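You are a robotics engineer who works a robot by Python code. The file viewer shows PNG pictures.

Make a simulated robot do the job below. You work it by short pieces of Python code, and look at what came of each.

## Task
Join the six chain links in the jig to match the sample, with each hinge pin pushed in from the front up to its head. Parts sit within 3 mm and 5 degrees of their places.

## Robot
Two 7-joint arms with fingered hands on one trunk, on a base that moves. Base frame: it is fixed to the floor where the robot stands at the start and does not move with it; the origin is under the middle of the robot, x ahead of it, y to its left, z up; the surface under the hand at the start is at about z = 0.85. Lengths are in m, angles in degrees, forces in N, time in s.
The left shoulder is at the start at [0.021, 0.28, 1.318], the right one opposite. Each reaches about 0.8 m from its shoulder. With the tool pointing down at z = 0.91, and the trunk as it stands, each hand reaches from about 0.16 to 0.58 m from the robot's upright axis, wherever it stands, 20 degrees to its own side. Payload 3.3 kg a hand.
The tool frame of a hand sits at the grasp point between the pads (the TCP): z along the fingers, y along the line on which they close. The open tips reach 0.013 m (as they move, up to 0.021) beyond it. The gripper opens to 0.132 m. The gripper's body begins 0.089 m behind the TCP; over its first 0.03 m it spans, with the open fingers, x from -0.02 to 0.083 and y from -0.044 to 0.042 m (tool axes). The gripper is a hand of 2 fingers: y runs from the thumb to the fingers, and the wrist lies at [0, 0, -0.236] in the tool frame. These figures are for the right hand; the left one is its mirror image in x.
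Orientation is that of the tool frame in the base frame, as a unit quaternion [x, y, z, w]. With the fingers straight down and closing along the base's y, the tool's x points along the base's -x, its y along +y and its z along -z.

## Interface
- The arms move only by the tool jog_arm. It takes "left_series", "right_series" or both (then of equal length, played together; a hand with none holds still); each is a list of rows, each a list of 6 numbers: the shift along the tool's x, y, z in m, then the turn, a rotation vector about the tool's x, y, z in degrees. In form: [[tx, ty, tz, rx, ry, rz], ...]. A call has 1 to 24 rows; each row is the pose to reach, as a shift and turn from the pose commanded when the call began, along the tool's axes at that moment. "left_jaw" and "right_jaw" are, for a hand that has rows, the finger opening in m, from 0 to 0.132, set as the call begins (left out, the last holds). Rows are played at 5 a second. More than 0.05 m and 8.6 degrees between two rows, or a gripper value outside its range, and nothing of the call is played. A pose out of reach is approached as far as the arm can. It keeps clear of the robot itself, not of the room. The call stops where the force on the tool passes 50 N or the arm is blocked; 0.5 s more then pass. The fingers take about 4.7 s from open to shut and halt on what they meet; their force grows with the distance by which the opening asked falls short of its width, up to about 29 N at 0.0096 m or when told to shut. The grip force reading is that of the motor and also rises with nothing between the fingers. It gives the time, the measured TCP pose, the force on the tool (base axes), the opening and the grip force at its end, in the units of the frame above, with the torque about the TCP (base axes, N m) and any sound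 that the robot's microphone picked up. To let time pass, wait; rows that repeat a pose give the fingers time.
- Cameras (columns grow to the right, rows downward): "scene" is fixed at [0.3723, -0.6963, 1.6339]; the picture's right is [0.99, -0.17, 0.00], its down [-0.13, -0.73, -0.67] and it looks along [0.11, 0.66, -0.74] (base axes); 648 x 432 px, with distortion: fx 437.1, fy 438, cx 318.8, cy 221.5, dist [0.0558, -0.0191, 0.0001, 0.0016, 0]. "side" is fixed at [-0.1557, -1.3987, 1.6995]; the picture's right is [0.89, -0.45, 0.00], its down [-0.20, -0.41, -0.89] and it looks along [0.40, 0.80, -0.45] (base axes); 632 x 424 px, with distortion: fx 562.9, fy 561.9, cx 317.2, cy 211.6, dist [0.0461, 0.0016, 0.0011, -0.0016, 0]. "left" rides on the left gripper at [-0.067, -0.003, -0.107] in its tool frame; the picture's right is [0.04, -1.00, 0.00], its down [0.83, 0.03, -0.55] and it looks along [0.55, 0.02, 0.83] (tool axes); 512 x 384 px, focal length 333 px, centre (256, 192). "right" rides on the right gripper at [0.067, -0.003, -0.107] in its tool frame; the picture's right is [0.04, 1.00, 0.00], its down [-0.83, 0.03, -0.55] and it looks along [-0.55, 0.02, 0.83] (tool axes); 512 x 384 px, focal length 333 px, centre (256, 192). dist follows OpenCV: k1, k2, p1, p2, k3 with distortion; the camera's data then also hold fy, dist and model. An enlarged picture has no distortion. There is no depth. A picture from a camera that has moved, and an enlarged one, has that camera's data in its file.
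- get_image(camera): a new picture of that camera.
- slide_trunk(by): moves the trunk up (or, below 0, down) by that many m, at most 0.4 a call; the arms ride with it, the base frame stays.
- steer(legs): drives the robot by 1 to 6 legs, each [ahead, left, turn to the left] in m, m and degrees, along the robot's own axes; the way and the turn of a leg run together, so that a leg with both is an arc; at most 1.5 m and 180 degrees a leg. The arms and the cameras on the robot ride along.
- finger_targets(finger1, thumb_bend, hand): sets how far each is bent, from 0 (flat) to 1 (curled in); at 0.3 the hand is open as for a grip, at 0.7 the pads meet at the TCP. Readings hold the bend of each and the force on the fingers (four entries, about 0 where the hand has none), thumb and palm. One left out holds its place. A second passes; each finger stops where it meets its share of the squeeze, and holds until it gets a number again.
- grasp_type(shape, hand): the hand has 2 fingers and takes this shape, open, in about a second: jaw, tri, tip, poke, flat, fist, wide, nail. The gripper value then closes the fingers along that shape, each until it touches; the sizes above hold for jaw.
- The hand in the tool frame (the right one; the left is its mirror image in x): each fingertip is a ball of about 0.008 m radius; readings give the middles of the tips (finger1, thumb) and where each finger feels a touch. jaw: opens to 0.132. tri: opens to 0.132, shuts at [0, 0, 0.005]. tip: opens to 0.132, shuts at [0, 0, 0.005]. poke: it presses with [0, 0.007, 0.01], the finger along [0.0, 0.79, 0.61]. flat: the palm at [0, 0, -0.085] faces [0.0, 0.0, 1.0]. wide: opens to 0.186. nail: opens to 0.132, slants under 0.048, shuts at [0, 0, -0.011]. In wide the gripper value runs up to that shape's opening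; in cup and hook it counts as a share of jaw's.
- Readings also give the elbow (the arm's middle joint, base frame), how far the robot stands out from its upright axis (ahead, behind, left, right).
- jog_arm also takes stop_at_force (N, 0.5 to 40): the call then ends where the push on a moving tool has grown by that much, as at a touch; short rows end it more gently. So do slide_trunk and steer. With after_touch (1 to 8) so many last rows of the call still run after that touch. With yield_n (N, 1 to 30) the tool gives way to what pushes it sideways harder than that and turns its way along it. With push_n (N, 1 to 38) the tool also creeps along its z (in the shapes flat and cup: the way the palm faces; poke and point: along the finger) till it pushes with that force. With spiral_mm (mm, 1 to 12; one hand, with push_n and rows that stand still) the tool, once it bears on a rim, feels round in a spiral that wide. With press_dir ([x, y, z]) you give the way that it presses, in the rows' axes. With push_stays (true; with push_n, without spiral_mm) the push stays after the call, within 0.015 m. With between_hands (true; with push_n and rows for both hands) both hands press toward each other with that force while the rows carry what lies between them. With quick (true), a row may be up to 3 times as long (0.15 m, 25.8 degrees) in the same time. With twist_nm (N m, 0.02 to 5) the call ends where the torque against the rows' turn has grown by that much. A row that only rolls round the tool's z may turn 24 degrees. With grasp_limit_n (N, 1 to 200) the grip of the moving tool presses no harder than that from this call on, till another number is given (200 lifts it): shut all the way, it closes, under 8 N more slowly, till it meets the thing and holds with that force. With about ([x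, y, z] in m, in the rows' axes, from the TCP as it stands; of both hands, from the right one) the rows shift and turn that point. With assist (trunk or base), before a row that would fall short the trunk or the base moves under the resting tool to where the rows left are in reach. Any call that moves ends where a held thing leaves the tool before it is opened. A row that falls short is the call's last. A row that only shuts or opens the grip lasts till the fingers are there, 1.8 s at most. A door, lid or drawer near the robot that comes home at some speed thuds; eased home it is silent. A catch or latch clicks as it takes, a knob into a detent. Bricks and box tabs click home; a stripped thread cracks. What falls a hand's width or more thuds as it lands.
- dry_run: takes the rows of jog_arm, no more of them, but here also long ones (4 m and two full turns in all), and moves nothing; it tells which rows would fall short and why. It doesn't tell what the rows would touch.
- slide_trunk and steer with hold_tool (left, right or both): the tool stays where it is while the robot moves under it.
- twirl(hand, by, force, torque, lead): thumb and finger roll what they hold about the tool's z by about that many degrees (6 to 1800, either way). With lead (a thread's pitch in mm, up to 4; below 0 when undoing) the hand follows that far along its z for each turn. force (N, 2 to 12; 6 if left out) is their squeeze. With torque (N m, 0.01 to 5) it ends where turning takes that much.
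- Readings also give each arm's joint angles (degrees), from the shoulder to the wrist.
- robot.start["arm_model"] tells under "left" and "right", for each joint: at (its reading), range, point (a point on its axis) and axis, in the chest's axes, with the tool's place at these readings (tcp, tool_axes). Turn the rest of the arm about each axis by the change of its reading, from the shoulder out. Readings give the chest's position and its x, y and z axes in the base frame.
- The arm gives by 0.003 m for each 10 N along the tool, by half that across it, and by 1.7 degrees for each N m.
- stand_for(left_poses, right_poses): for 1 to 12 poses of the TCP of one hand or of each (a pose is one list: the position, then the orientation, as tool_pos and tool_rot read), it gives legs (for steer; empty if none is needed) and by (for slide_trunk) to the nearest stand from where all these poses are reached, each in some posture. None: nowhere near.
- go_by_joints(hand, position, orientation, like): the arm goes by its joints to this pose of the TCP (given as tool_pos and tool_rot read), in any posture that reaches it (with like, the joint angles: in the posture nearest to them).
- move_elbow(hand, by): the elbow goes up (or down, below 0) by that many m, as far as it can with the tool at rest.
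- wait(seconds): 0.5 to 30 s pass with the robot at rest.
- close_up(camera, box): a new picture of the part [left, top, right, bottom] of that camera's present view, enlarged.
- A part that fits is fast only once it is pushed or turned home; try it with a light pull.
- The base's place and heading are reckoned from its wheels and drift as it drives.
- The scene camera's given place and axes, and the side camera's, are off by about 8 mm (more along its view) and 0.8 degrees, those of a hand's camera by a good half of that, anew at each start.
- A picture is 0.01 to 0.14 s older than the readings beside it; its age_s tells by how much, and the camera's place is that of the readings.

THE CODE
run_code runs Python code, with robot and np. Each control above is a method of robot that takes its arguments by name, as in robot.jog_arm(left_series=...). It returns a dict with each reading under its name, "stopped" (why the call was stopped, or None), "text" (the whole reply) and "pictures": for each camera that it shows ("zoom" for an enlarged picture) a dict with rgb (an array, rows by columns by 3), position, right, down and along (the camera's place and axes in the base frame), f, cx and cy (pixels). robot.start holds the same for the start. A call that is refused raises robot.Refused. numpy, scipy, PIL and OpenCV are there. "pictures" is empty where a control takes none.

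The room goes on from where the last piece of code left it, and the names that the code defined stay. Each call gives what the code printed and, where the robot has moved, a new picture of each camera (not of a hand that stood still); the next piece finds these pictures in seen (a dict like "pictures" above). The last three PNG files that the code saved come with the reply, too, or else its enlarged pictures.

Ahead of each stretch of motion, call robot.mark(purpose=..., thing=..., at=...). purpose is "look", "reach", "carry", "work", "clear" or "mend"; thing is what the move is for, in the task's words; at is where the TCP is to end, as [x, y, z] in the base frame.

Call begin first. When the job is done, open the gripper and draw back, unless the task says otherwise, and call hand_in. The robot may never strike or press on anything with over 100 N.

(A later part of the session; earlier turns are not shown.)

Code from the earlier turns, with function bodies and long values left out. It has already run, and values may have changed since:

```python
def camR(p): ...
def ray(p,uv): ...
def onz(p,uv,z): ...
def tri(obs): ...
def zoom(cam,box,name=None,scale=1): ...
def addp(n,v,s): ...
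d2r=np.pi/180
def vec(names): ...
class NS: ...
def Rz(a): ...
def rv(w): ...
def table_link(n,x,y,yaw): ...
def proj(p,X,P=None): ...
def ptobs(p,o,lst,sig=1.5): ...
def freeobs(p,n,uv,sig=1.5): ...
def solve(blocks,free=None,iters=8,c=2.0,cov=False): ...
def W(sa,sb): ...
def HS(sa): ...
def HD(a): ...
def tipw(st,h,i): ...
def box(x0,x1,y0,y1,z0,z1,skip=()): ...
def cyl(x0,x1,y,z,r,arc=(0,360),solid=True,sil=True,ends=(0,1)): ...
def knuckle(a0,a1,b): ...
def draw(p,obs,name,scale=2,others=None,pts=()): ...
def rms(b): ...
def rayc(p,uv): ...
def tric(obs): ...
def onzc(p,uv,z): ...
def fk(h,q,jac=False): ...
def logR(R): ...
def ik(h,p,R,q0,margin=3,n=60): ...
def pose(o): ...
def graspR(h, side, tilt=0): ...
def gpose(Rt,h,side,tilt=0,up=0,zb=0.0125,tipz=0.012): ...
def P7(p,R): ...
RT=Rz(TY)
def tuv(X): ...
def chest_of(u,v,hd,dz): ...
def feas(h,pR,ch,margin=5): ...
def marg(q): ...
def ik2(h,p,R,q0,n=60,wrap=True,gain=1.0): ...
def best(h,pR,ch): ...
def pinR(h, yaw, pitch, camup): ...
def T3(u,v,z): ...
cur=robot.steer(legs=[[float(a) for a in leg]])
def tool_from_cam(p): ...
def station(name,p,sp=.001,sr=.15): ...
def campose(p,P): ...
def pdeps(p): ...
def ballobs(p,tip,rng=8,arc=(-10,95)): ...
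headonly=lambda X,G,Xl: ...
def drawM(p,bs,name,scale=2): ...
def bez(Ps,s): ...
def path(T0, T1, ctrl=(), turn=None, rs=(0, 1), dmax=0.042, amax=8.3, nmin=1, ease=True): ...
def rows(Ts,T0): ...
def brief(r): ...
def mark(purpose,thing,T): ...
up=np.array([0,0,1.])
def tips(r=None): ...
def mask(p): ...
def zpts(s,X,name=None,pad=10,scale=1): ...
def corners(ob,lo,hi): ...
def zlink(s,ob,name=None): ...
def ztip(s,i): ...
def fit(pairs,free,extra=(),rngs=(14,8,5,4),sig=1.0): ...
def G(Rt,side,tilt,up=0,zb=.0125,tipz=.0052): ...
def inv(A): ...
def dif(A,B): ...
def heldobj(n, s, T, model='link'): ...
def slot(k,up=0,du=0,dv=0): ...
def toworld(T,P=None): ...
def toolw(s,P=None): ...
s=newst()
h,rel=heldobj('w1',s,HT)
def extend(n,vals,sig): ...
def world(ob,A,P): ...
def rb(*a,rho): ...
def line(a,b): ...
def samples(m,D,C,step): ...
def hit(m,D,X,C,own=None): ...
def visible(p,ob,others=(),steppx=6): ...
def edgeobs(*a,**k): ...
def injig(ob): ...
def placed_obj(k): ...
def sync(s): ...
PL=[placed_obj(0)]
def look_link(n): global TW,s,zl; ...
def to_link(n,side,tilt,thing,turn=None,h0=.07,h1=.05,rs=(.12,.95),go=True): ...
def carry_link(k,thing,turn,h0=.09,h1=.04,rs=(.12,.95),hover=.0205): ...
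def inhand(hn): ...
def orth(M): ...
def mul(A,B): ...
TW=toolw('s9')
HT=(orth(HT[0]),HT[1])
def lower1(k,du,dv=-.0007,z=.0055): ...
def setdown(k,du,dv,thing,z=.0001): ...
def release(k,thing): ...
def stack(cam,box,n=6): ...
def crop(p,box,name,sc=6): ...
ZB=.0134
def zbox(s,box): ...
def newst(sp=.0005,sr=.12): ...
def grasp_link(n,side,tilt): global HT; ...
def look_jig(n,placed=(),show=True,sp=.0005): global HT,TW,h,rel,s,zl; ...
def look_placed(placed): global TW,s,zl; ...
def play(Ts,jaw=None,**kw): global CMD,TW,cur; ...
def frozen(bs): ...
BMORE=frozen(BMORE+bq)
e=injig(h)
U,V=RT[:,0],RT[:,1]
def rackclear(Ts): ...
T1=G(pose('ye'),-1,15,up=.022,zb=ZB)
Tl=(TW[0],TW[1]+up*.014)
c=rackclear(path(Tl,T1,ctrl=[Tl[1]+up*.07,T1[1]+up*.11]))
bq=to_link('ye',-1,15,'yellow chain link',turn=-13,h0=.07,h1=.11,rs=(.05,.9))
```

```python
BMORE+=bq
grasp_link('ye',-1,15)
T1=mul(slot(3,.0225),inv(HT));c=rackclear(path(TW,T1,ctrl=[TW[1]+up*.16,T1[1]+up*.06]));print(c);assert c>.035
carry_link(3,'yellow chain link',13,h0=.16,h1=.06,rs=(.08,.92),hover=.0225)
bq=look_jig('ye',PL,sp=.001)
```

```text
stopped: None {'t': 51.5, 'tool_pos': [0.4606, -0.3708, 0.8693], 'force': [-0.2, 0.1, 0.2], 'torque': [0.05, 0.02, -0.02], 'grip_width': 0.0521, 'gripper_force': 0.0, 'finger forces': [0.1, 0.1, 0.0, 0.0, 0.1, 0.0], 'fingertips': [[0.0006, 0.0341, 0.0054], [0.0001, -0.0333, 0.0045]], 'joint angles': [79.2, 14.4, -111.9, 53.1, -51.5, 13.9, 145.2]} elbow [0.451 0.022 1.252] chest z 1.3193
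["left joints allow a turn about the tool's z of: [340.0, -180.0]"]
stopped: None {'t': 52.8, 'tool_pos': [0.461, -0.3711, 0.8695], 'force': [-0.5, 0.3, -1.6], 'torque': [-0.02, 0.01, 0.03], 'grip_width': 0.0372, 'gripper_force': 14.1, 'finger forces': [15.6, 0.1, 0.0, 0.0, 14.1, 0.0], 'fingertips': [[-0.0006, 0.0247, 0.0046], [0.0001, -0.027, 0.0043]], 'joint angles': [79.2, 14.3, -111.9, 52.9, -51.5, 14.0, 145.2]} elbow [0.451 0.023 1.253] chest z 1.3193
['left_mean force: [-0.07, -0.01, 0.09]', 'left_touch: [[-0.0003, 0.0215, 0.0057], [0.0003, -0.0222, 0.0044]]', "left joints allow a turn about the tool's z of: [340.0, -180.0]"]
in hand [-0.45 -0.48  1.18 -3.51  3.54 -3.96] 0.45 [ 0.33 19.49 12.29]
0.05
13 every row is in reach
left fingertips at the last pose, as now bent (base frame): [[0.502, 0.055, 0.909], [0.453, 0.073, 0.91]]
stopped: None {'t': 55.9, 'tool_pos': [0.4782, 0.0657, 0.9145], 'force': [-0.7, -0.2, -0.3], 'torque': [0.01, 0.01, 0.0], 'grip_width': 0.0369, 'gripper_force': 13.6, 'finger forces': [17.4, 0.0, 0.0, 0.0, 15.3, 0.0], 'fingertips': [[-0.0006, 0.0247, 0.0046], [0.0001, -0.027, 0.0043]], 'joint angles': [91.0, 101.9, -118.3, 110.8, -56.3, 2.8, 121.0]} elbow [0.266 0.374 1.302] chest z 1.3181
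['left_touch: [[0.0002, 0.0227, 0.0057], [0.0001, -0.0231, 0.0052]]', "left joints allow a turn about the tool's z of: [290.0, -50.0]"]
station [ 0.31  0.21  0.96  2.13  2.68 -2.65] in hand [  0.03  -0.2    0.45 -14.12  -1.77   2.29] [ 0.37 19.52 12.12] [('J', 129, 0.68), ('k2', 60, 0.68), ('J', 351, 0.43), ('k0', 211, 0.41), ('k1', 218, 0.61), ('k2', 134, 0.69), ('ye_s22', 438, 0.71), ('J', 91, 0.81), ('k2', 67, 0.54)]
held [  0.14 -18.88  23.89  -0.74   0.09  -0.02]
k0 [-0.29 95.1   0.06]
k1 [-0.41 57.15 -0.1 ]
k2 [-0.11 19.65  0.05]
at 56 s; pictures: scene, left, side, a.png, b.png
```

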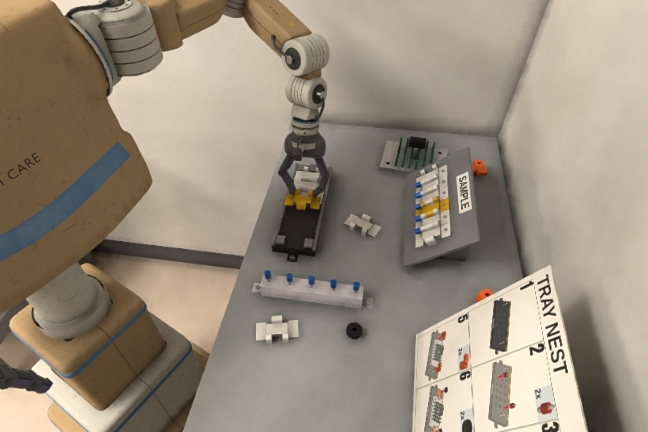

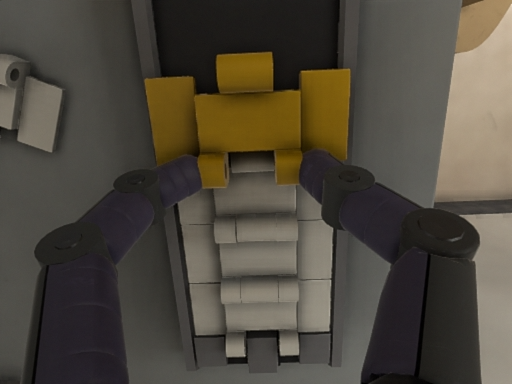

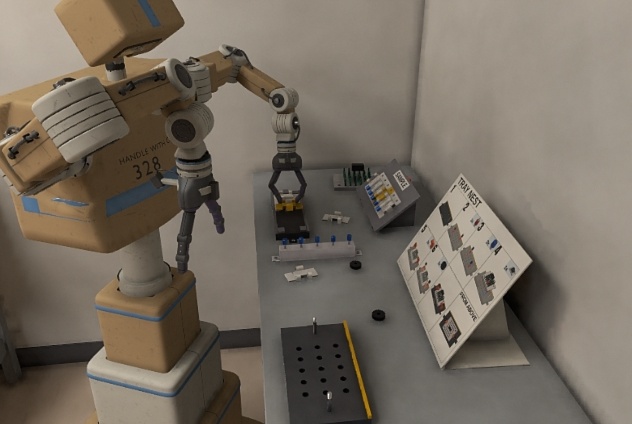

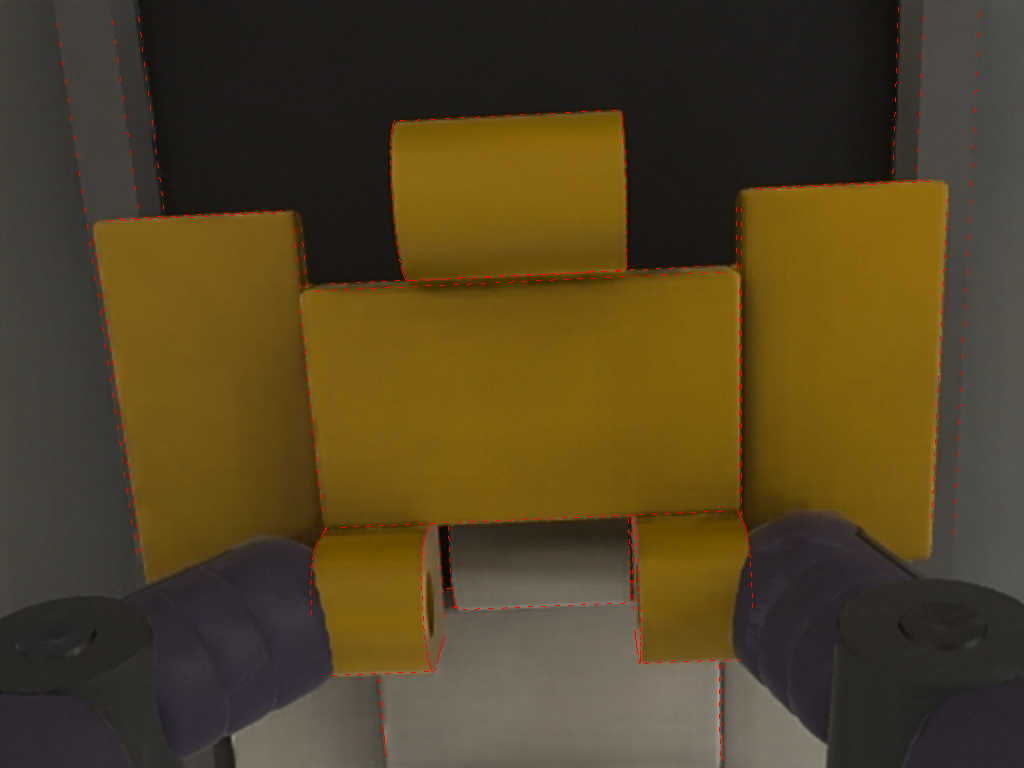

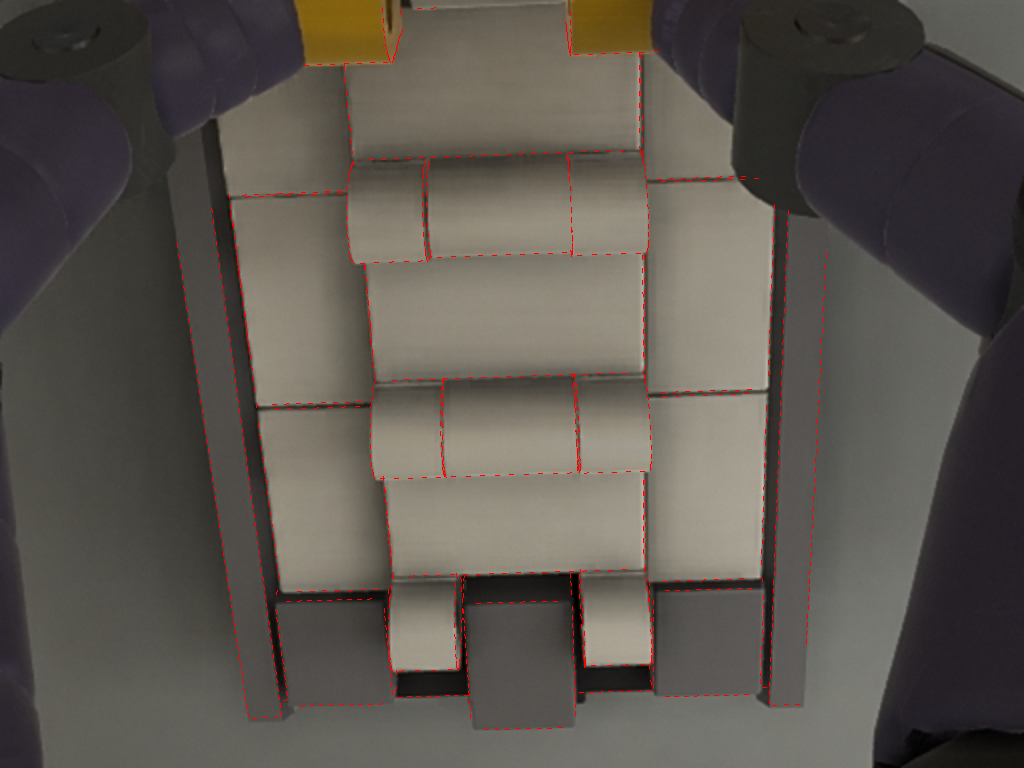

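```python
BMORE=frozen(BMORE+bq)
lower1(3,-.0001,dv=.0001)
assert not cur['stopped']
bq=look_jig('ye',PL);e=injig(h)
assert e[2]<8 and abs(e[0])<.7
setdown(3,0,.0005,'yellow chain link',z=.0013)
bq=look_jig('ye',PL);e=injig(h)
if abs(e[1]+18.6)<.55 and e[2]<2.3: bq=release(3,'yellow chain link')
```

```text
stopped: None {'t': 58.2, 'tool_pos': [0.4788, 0.0632, 0.8971], 'force': [-0.7, -1.0, 0.1], 'torque': [0.04, -0.03, 0.04], 'grip_width': 0.0369, 'gripper_force': 13.4, 'finger forces': [17.5, 0.0, 0.0, 0.0, 15.5, 0.1], 'fingertips': [[-0.0006, 0.0247, 0.0046], [0.0001, -0.027, 0.0043]], 'joint angles': [89.0, 99.5, -122.0, 109.4, -50.5, 1.4, 121.1]} elbow [0.273 0.377 1.303] chest z 1.3181
['left_touch: [[-0.0007, 0.0227, 0.0067], [-0.0003, -0.0228, 0.0047]]', "left joints allow a turn about the tool's z of: [290.0, -50.0]"]
station [-0.02 -0.62  0.03 -1.28 -0.66  0.45] in hand [-0.02 -0.08  0.18 -7.86  0.44 -0.73] [ 0.36 19.51 12.1 ] [('J', 139, 0.48), ('k2', 67, 0.69), ('J', 243, 0.38), ('k0', 199, 0.55), ('k1', 219, 0.48), ('k2', 170, 0.68), ('ye_s23', 403, 0.67), ('J', 109, 0.52), ('k2', 77, 0.81)]
held [  0.1  -19.59   5.73  -0.51  -0.03  -0.02]
k0 [-0.26 95.13 -0.05]
k1 [-0.36 57.19 -0.13]
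k2 [ 0.03 19.69  0.03]
stopped: None {'t': 58.9, 'tool_pos': [0.4777, 0.0653, 0.8917], 'force': [0.3, 0.3, -0.8], 'torque': [0.02, 0.0, -0.02], 'grip_width': 0.0369, 'gripper_force': 14.1, 'finger forces': [17.6, 0.0, 0.0, 0.1, 15.8, 0.0], 'fingertips': [[-0.0006, 0.0247, 0.0046], [0.0001, -0.027, 0.0043]], 'joint angles': [88.6, 98.8, -122.6, 108.9, -49.7, 1.1, 121.1]} elbow [0.28  0.371 1.303] chest z 1.3181
['left_touch: [[-0.0001, 0.0224, 0.0056], [0.0008, -0.0228, 0.0052]]', "left joints allow a turn about the tool's z of: [290.0, -50.0]"]
station [ 0.33 -0.01  0.65  0.16  0.35 -0.07] in hand [-0.   -0.06 -0.16  0.54  0.47 -0.27] [ 0.35 19.57 12.24] [('J', 144, 0.47), ('k2', 68, 0.85), ('J', 237, 0.35), ('k0', 189, 0.56), ('k1', 224, 0.54), ('k2', 174, 0.68), ('ye_s24', 401, 0.82), ('J', 110, 0.46), ('k2', 79, 0.81)]
held [  0.3  -18.46   1.8    0.03   0.05  -0.02]
k0 [-0.29 95.06 -0.05]
k1 [-0.3  57.14  0.01]
k2 [ 0.34 19.6   0.31]
stopped: None {'t': 59.9, 'tool_pos': [0.4797, 0.0653, 0.8918], 'force': [-0.5, 0.2, 0.2], 'torque': [0.03, 0.01, 0.02], 'grip_width': 0.0528, 'gripper_force': 0.0, 'finger forces': [0.0, 0.1, 0.0, 0.0, 0.0, 0.0], 'fingertips': [[-0.0006, 0.0342, 0.0053], [0.0004, -0.0357, 0.0032]], 'joint angles': [88.5, 98.6, -122.7, 108.8, -49.5, 1.1, 121.3]} elbow [0.28  0.369 1.305] chest z 1.3181
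['left_mean force: [0.16, -0.18, -0.11]', "left joints allow a turn about the tool's z of: [290.0, -50.0]"]
[('J', 140, 0.56), ('k2', 74, 0.42), ('k3', 370, 0.8), ('J', 327, 0.51), ('k1', 239, 0.65), ('k2', 183, 0.6), ('k3', 52, 1.1), ('J', 93, 0.65), ('k2', 81, 0.65), ('k3', 425, 0.79)]
k1 [-0.29 56.87 -0.01]
k2 [ 0.12 19.46  0.12]
k3 [ -0.38 -18.27  -0.36]
at 60 s; pictures: scene, left, side, b.png, a.png
```

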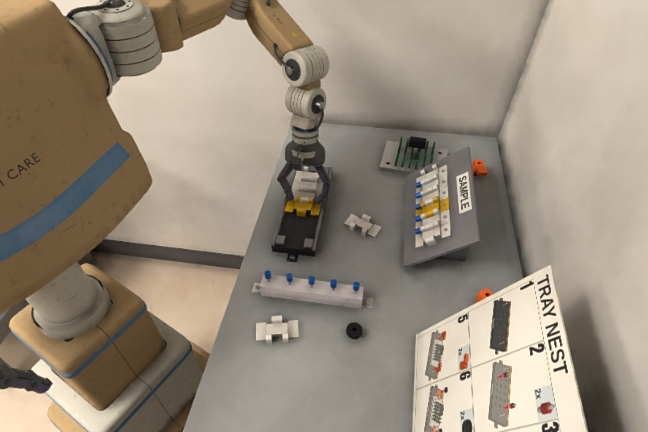

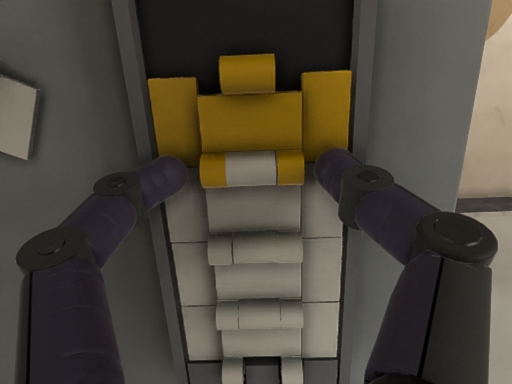

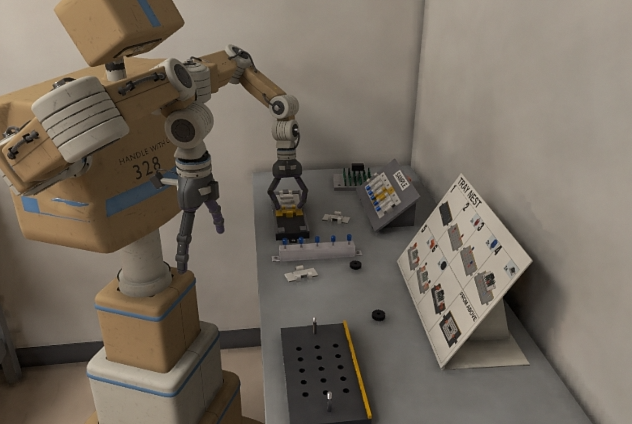

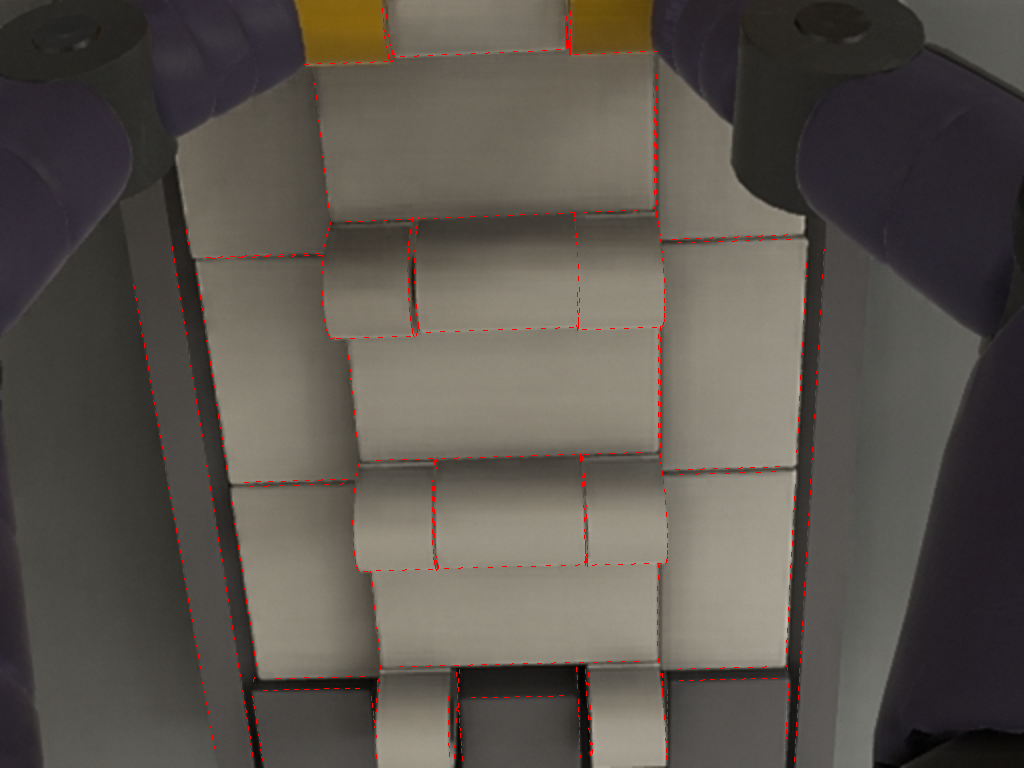

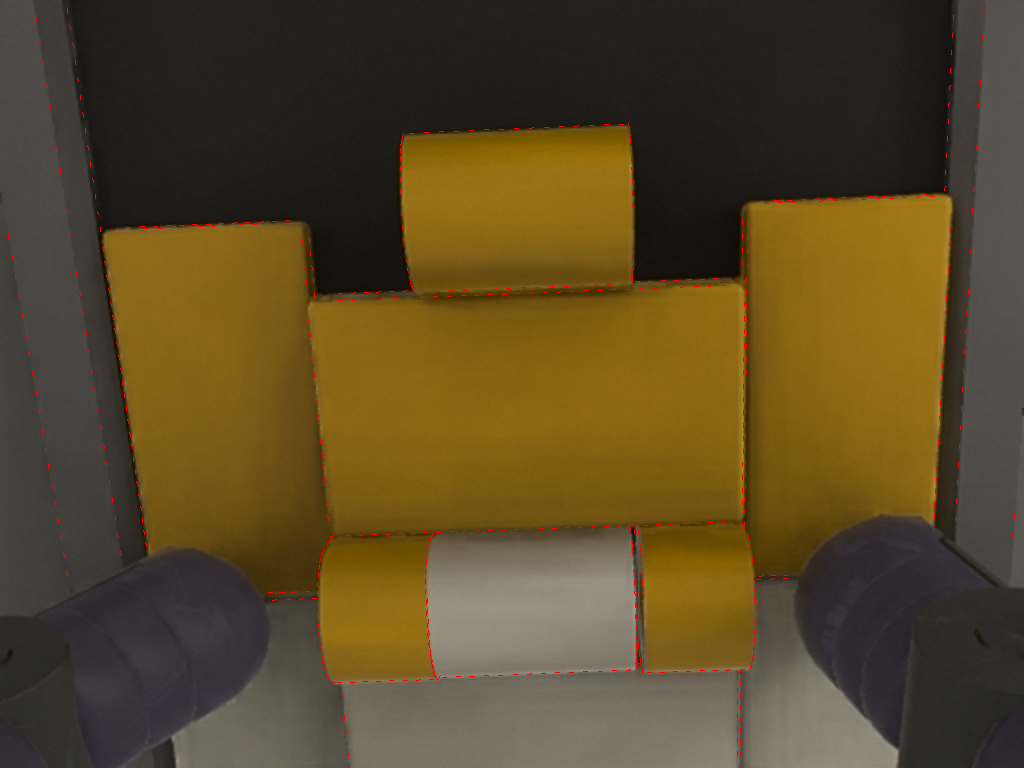

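```python
bq=to_link('w3',1,6,'white chain link',turn=-23,h0=.025,h1=.04,rs=(.02,.95))
```

```text
7 every row is in reach
left fingertips at the last pose, as now bent (base frame): [[0.618, -0.052, 0.886], [0.567, -0.006, 0.887]]
stopped: None {'t': 61.8, 'tool_pos': [0.5924, -0.0292, 0.8911], 'force': [-0.2, -0.1, 0.2], 'torque': [0.0, 0.01, 0.02], 'grip_width': 0.0527, 'gripper_force': 0.0, 'finger forces': [0.0, 0.1, 0.1, 0.0, 0.0, 0.0], 'fingertips': [[-0.0006, 0.0342, 0.0053], [0.0004, -0.0357, 0.0032]], 'joint angles': [87.3, 61.7, -117.2, 86.0, -63.1, -5.1, 116.4]} elbow [0.426 0.252 1.298] chest z 1.3192
["left joints allow a turn about the tool's z of: [290.0, -60.0]"]
station [ 1.06 -1.29  0.22 -0.16  3.11 -0.06] [-0.08 -0.52  0.8 ] [('w3', 395, 0.51)]
at 62 s; pictures: scene, left, side, a.png
```

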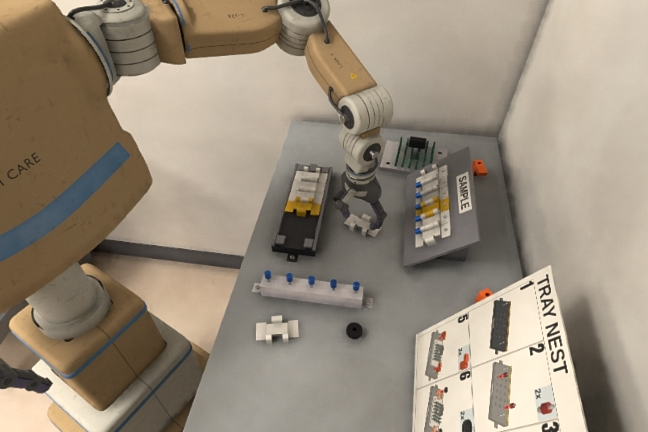

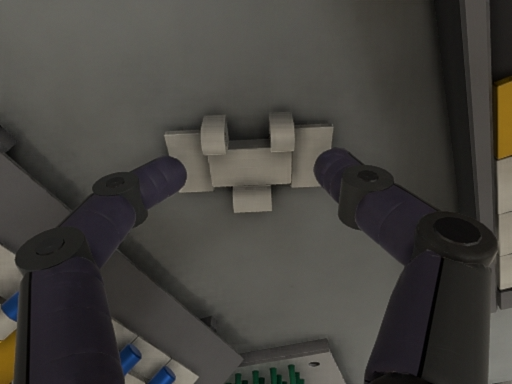

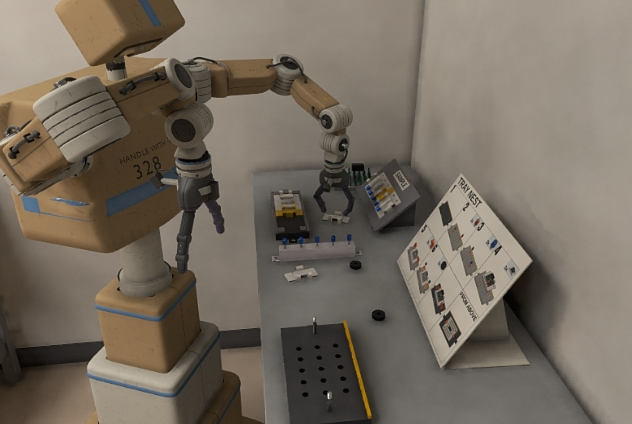

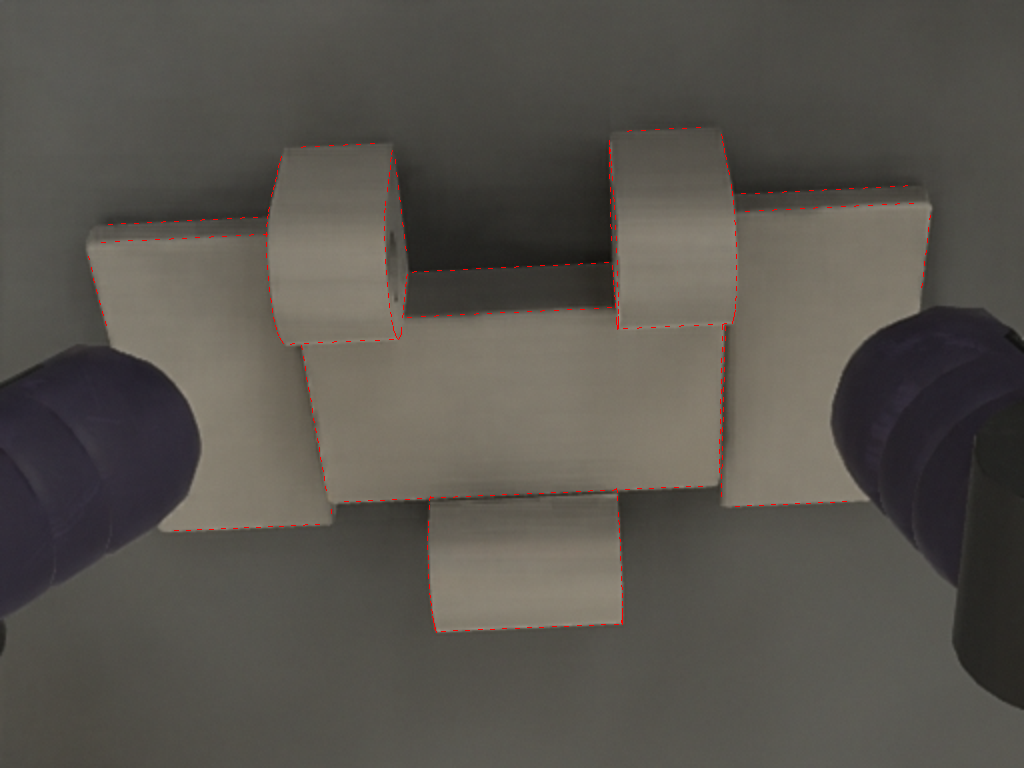

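```python
BMORE+=bq
grasp_link('w3',1,6)
carry_link(4,'white chain link',-157,h0=.09,h1=.03,rs=(.06,.94),hover=.0225)
bq=look_jig('w3',PL[-3:],sp=.001)
```

```text
stopped: None {'t': 63.1, 'tool_pos': [0.5928, -0.0315, 0.8681], 'force': [0.9, 0.4, 0.4], 'torque': [-0.02, 0.01, -0.02], 'grip_width': 0.0526, 'gripper_force': 0.1, 'finger forces': [0.6, 0.0, 0.1, 0.0, 0.1, 0.1], 'fingertips': [[-0.0006, 0.0342, 0.0053], [0.0004, -0.0357, 0.0032]], 'joint angles': [83.2, 59.5, -117.3, 82.4, -59.2, -5.1, 115.6]} elbow [0.428 0.245 1.286] chest z 1.3192
['left_touch: [[-0.001, 0.0341, 0.0144], -]', "left joints allow a turn about the tool's z of: [290.0, -60.0]"]
stopped: None {'t': 64.0, 'tool_pos': [0.5927, -0.0317, 0.8701], 'force': [0.6, -0.6, 0.1], 'torque': [-0.02, -0.04, -0.06], 'grip_width': 0.0396, 'gripper_force': 14.0, 'finger forces': [16.5, 0.1, 0.0, 0.0, 13.1, 0.0], 'fingertips': [[0.0002, 0.0251, 0.0039], [0.0011, -0.0268, 0.0035]], 'joint angles': [83.2, 59.6, -117.3, 82.6, -59.2, -5.3, 115.6]} elbow [0.428 0.245 1.286] chest z 1.3192
['left_mean force: [-0.2, -0.1, 0.22]', 'left_touch: [[-0.0007, 0.0219, 0.0052], [-0.0006, -0.0223, 0.0041]]', "left joints allow a turn about the tool's z of: [290.0, -60.0]"]
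in hand [ 0.36  0.38  1.44 23.63  5.45  0.88] 0.34 [-0.41 18.95 11.51]
21 every row is in reach
left fingertips at the last pose, as now bent (base frame): [[0.44, 0.036, 0.907], [0.49, 0.018, 0.907]]
stopped: None {'t': 68.6, 'tool_pos': [0.4642, 0.0279, 0.9101], 'force': [0.3, -0.3, -0.6], 'torque': [0.03, -0.02, 0.0], 'grip_width': 0.038, 'gripper_force': 13.8, 'finger forces': [18.4, 0.0, 0.0, 0.0, 14.2, 0.1], 'fingertips': [[0.0002, 0.0251, 0.0039], [0.0011, -0.0268, 0.0035]], 'joint angles': [89.3, 92.2, -118.3, 120.3, -58.2, -10.2, -41.9]} elbow [0.31  0.357 1.307] chest z 1.3185
['left_touch: [[-0.0001, 0.0211, 0.0054], [0.0003, -0.0225, 0.0042]]', "left joints allow a turn about the tool's z of: [130.0, -210.0]"]
station [-0.84 -1.06 -1.22  6.07 -5.41 10.11] in hand [-0.1   0.05 -0.16 -1.86 -7.38 -0.62] [-0.23 18.87 11.7 ] [('J', 150, 0.4), ('k2', 134, 0.5), ('k3', 287, 0.47), ('J', 277, 0.41), ('w3_s28', 292, 0.48), ('J', 410, 0.39), ('k3', 144, 0.48)]
held [ -0.3  -58.1   20.98   0.33  -0.6    0.54]
k1 [-0.29 56.87 -0.01]
k2 [ 0.23 20.1  -0.01]
k3 [ -0.3  -17.67  -0.31]
at 69 s; pictures: scene, left, side, a.png, b.png
```

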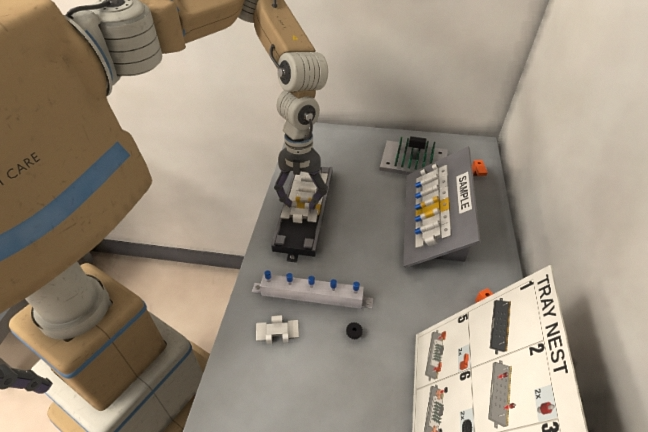

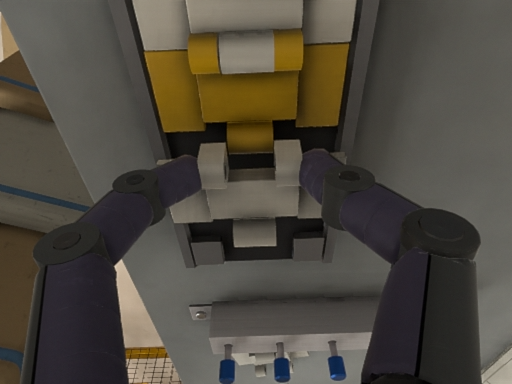

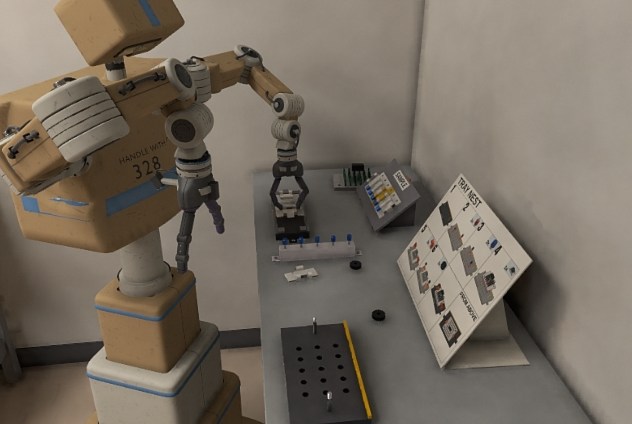

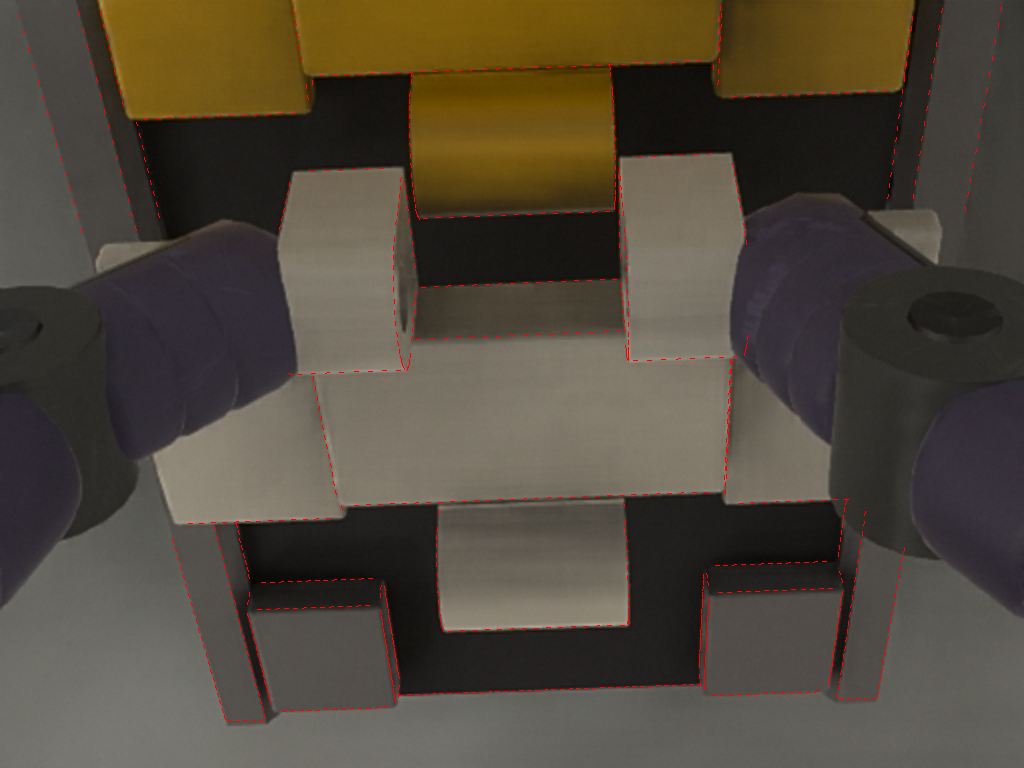

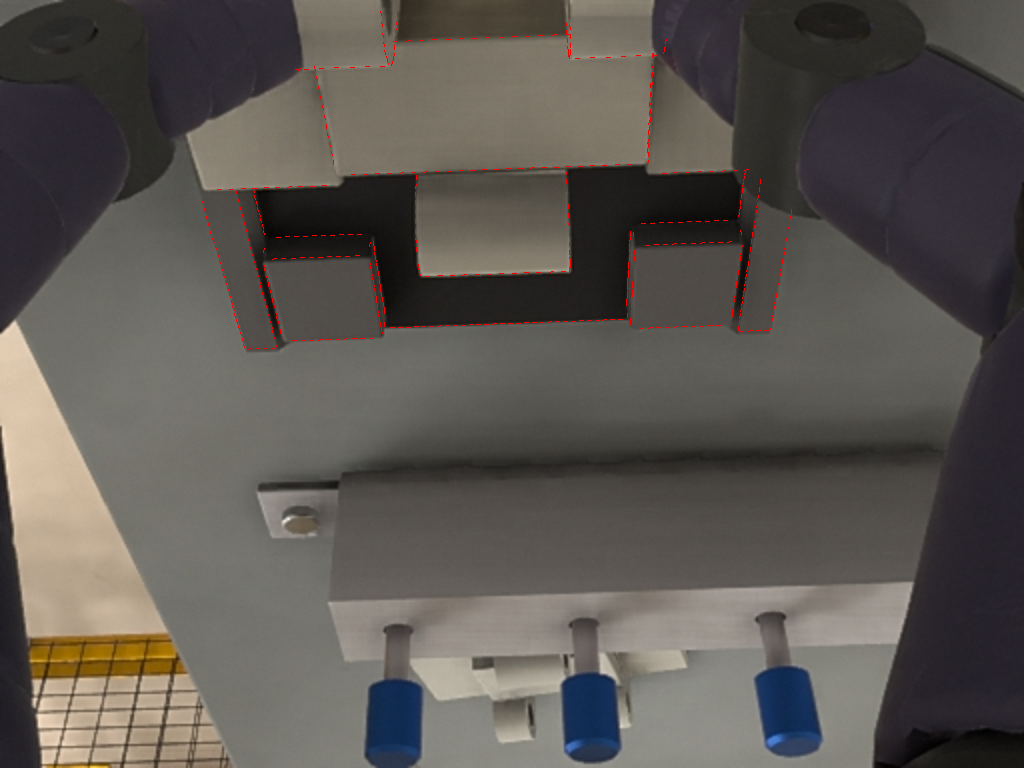

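```python
BMORE=frozen(BMORE+bq)
lower1(4,-.0004,dv=.0005)
assert not cur['stopped']
bq=look_jig('w3',PL[-2:]);e=injig(h)
assert e[2]<8 and abs(e[0])<.9
tv=injig('k3')[1]-38.1
setdown(4,-.0002,(tv+57)/1000,'white chain link',z=.0017)
bq=look_jig('w3',PL[-2:]);e=injig(h)
if abs(e[1]-injig('k3')[1]+38)<.55 and e[2]<2.5: bq=release(4,'white chain link')
```

```text
stopped: stopped in row 4 (left hand): the force on the tool changed by as much as was asked; the commanded pose now lies on the row's line, as far along as the tool got {'t': 69.9, 'tool_pos': [0.4649, 0.0296, 0.908], 'force': [-0.1, 0.4, -0.2], 'torque': [0.01, 0.02, 0.0], 'grip_width': 0.038, 'gripper_force': 14.0, 'finger forces': [18.4, 0.1, 0.1, 0.1, 14.4, 0.0], 'fingertips': [[0.0002, 0.0251, 0.0039], [0.0011, -0.0268, 0.0035]], 'joint angles': [88.8, 92.2, -118.2, 118.8, -57.6, -8.9, -43.5]} elbow [0.307 0.358 1.303] chest z 1.3185
['left_touch: [[0.0001, 0.0227, 0.0058], [0.0003, -0.0233, 0.0036]]', "left joints allow a turn about the tool's z of: [120.0, -210.0]", "stopped in row 4 (left hand): the force on the tool changed by as much as was asked; the commanded pose now lies on the row's line, as far along as the tool got"]
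Traceback (most recent call last):
  File "code50", line 4, in <module>
    assert not cur['stopped']
           ^^^^^^^^^^^^^^^^^^
AssertionError
at 70 s; pictures: scene, side
```

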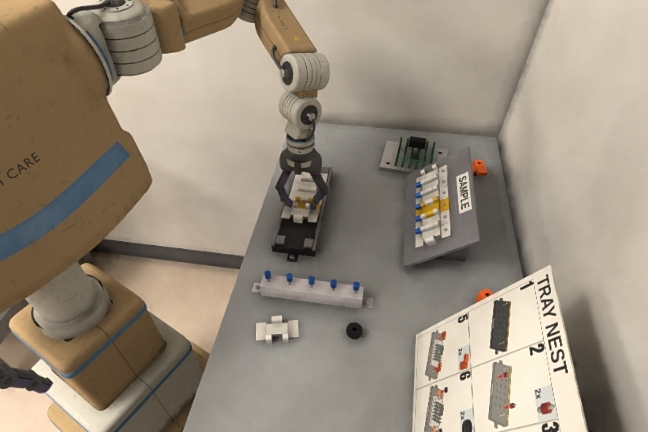

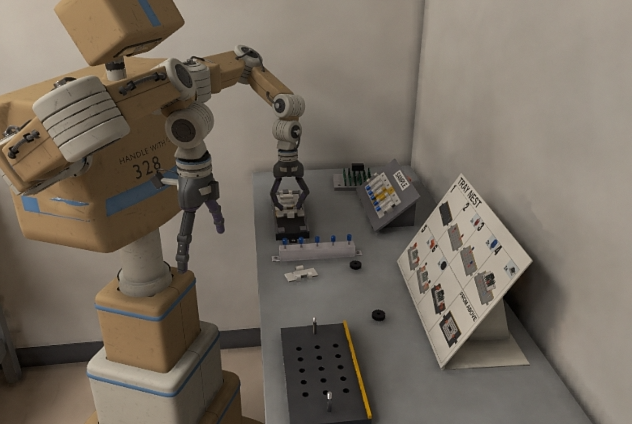

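```python
bq=look_jig('w3',PL[-2:],sp=.001)
R,t=pose(h);zz=zpts(s,[R@[x,.019,z]+t for x in (-.014,.014) for z in (-.005,.012)],'b.png',scale=2)
```

```text
station [ 1.21  0.27 -1.01 -4.03 -3.1  -7.  ] in hand [-0.    0.01 -0.09  2.74  0.36 -0.39] [-0.24 18.89 11.74] [('J', 153, 0.51), ('k2', 149, 0.47), ('k3', 276, 0.54), ('J', 286, 0.48), ('w3_s29', 298, 0.52), ('J', 414, 0.46), ('k3', 152, 0.43)]
held [  0.58 -55.88  17.95  -0.    -0.22  -0.42]
k2 [ 0.23 19.93 -0.01]
k3 [ -0.31 -17.78  -0.34]
at 70 s; pictures: a.png, b.png
```

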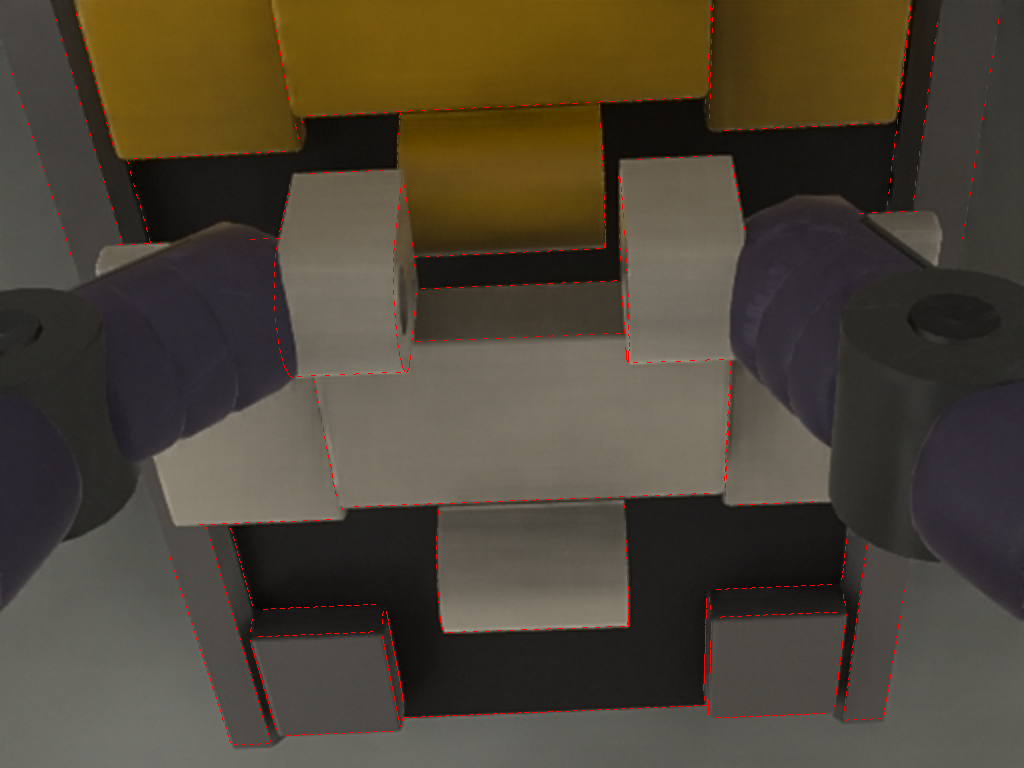

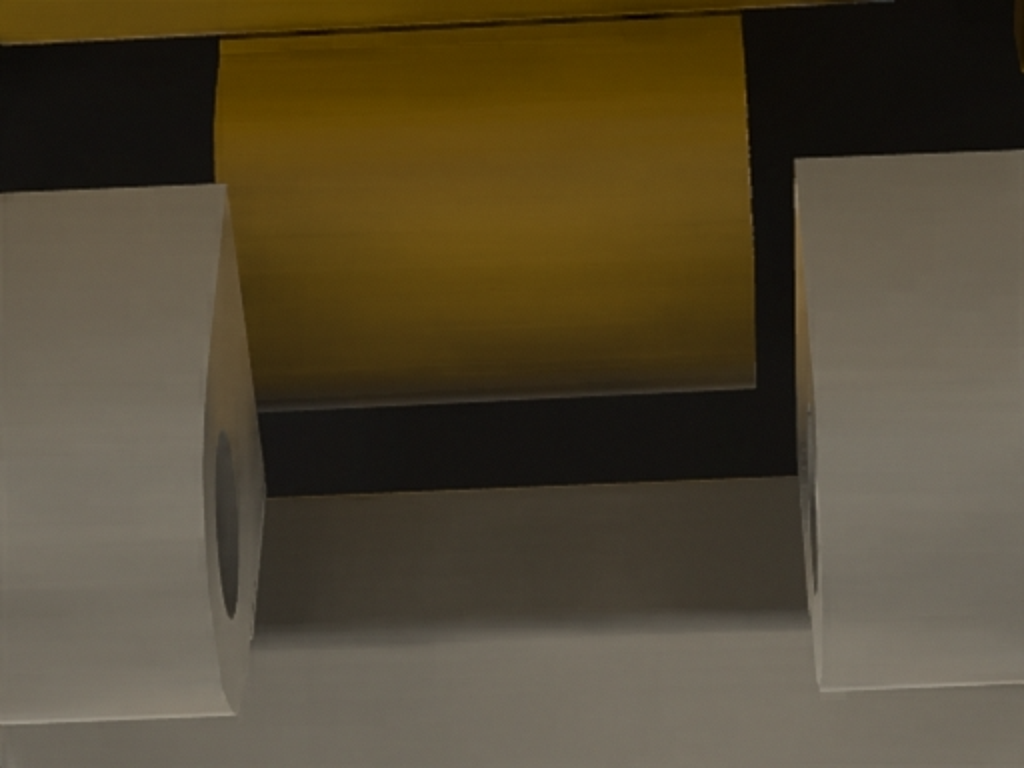

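```python
def linkpose(k,z,du,dv,yaw=0):
    R,t=slot(k,z,du,dv);return mul((R@Rz(yaw*d2r),t),inv(HT))
Ta=linkpose(4,.0186,-.0005,.0006,-.2);T1=linkpose(4,.0055,-.0005,.0006,-.2)
play([Ta,linkpose(4,.0178,-.0005,.0006,-.2)]+path(linkpose(4,.0178,-.0005,.0006,-.2),T1,dmax=.005),stop_at_force=3)
ok=not cur['stopped']
bq=look_jig('w3',PL[-2:]);e=injig(h)
if ok and e[2]<8 and abs(e[0])<.9:
    tv=injig('k3')[1]-38.1
    setdown(4,-.0002,(tv+57)/1000,'white chain link',z=.0017)
    bq=look_jig('w3',PL[-2:]);e=injig(h)
    if abs(e[1]-injig('k3')[1]+38)<.55 and e[2]<2.5: bq=release(4,'white chain link')
```

```text
stopped: None {'t': 71.5, 'tool_pos': [0.4645, 0.029, 0.8947], 'force': [0.4, -0.2, -1.1], 'torque': [0.0, 0.0, -0.02], 'grip_width': 0.0381, 'gripper_force': 13.9, 'finger forces': [18.0, 0.0, 0.1, 0.0, 15.2, 0.0], 'fingertips': [[0.0002, 0.0251, 0.0039], [0.0011, -0.0268, 0.0035]], 'joint angles': [86.6, 90.4, -119.8, 117.0, -54.0, -9.0, -44.3]} elbow [0.321 0.354 1.304] chest z 1.3185
['left_touch: [[-0.0001, 0.0224, 0.0055], [-0.0005, -0.0238, 0.0051]]', "left joints allow a turn about the tool's z of: [120.0, -210.0]"]
station [-0.82 -0.16  0.1  -0.13  3.41 -3.41] in hand [ 0.16 -0.15 -0.14  2.08 -1.04  0.72] [-0.38 19.07 11.84] [('J', 121, 0.57), ('k2', 172, 0.49), ('k3', 289, 0.45), ('J', 346, 0.59), ('k3', 18, 0.31), ('w3_s30', 238, 0.41), ('J', 319, 0.46), ('k3', 181, 0.49)]
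held [ -1.18 -57.01   5.49   0.05   0.12  -0.35]
k2 [ 0.19 19.96 -0.03]
k3 [ -0.38 -17.79  -0.48]
at 72 s; pictures: scene, left, side, a.png, b.png
```

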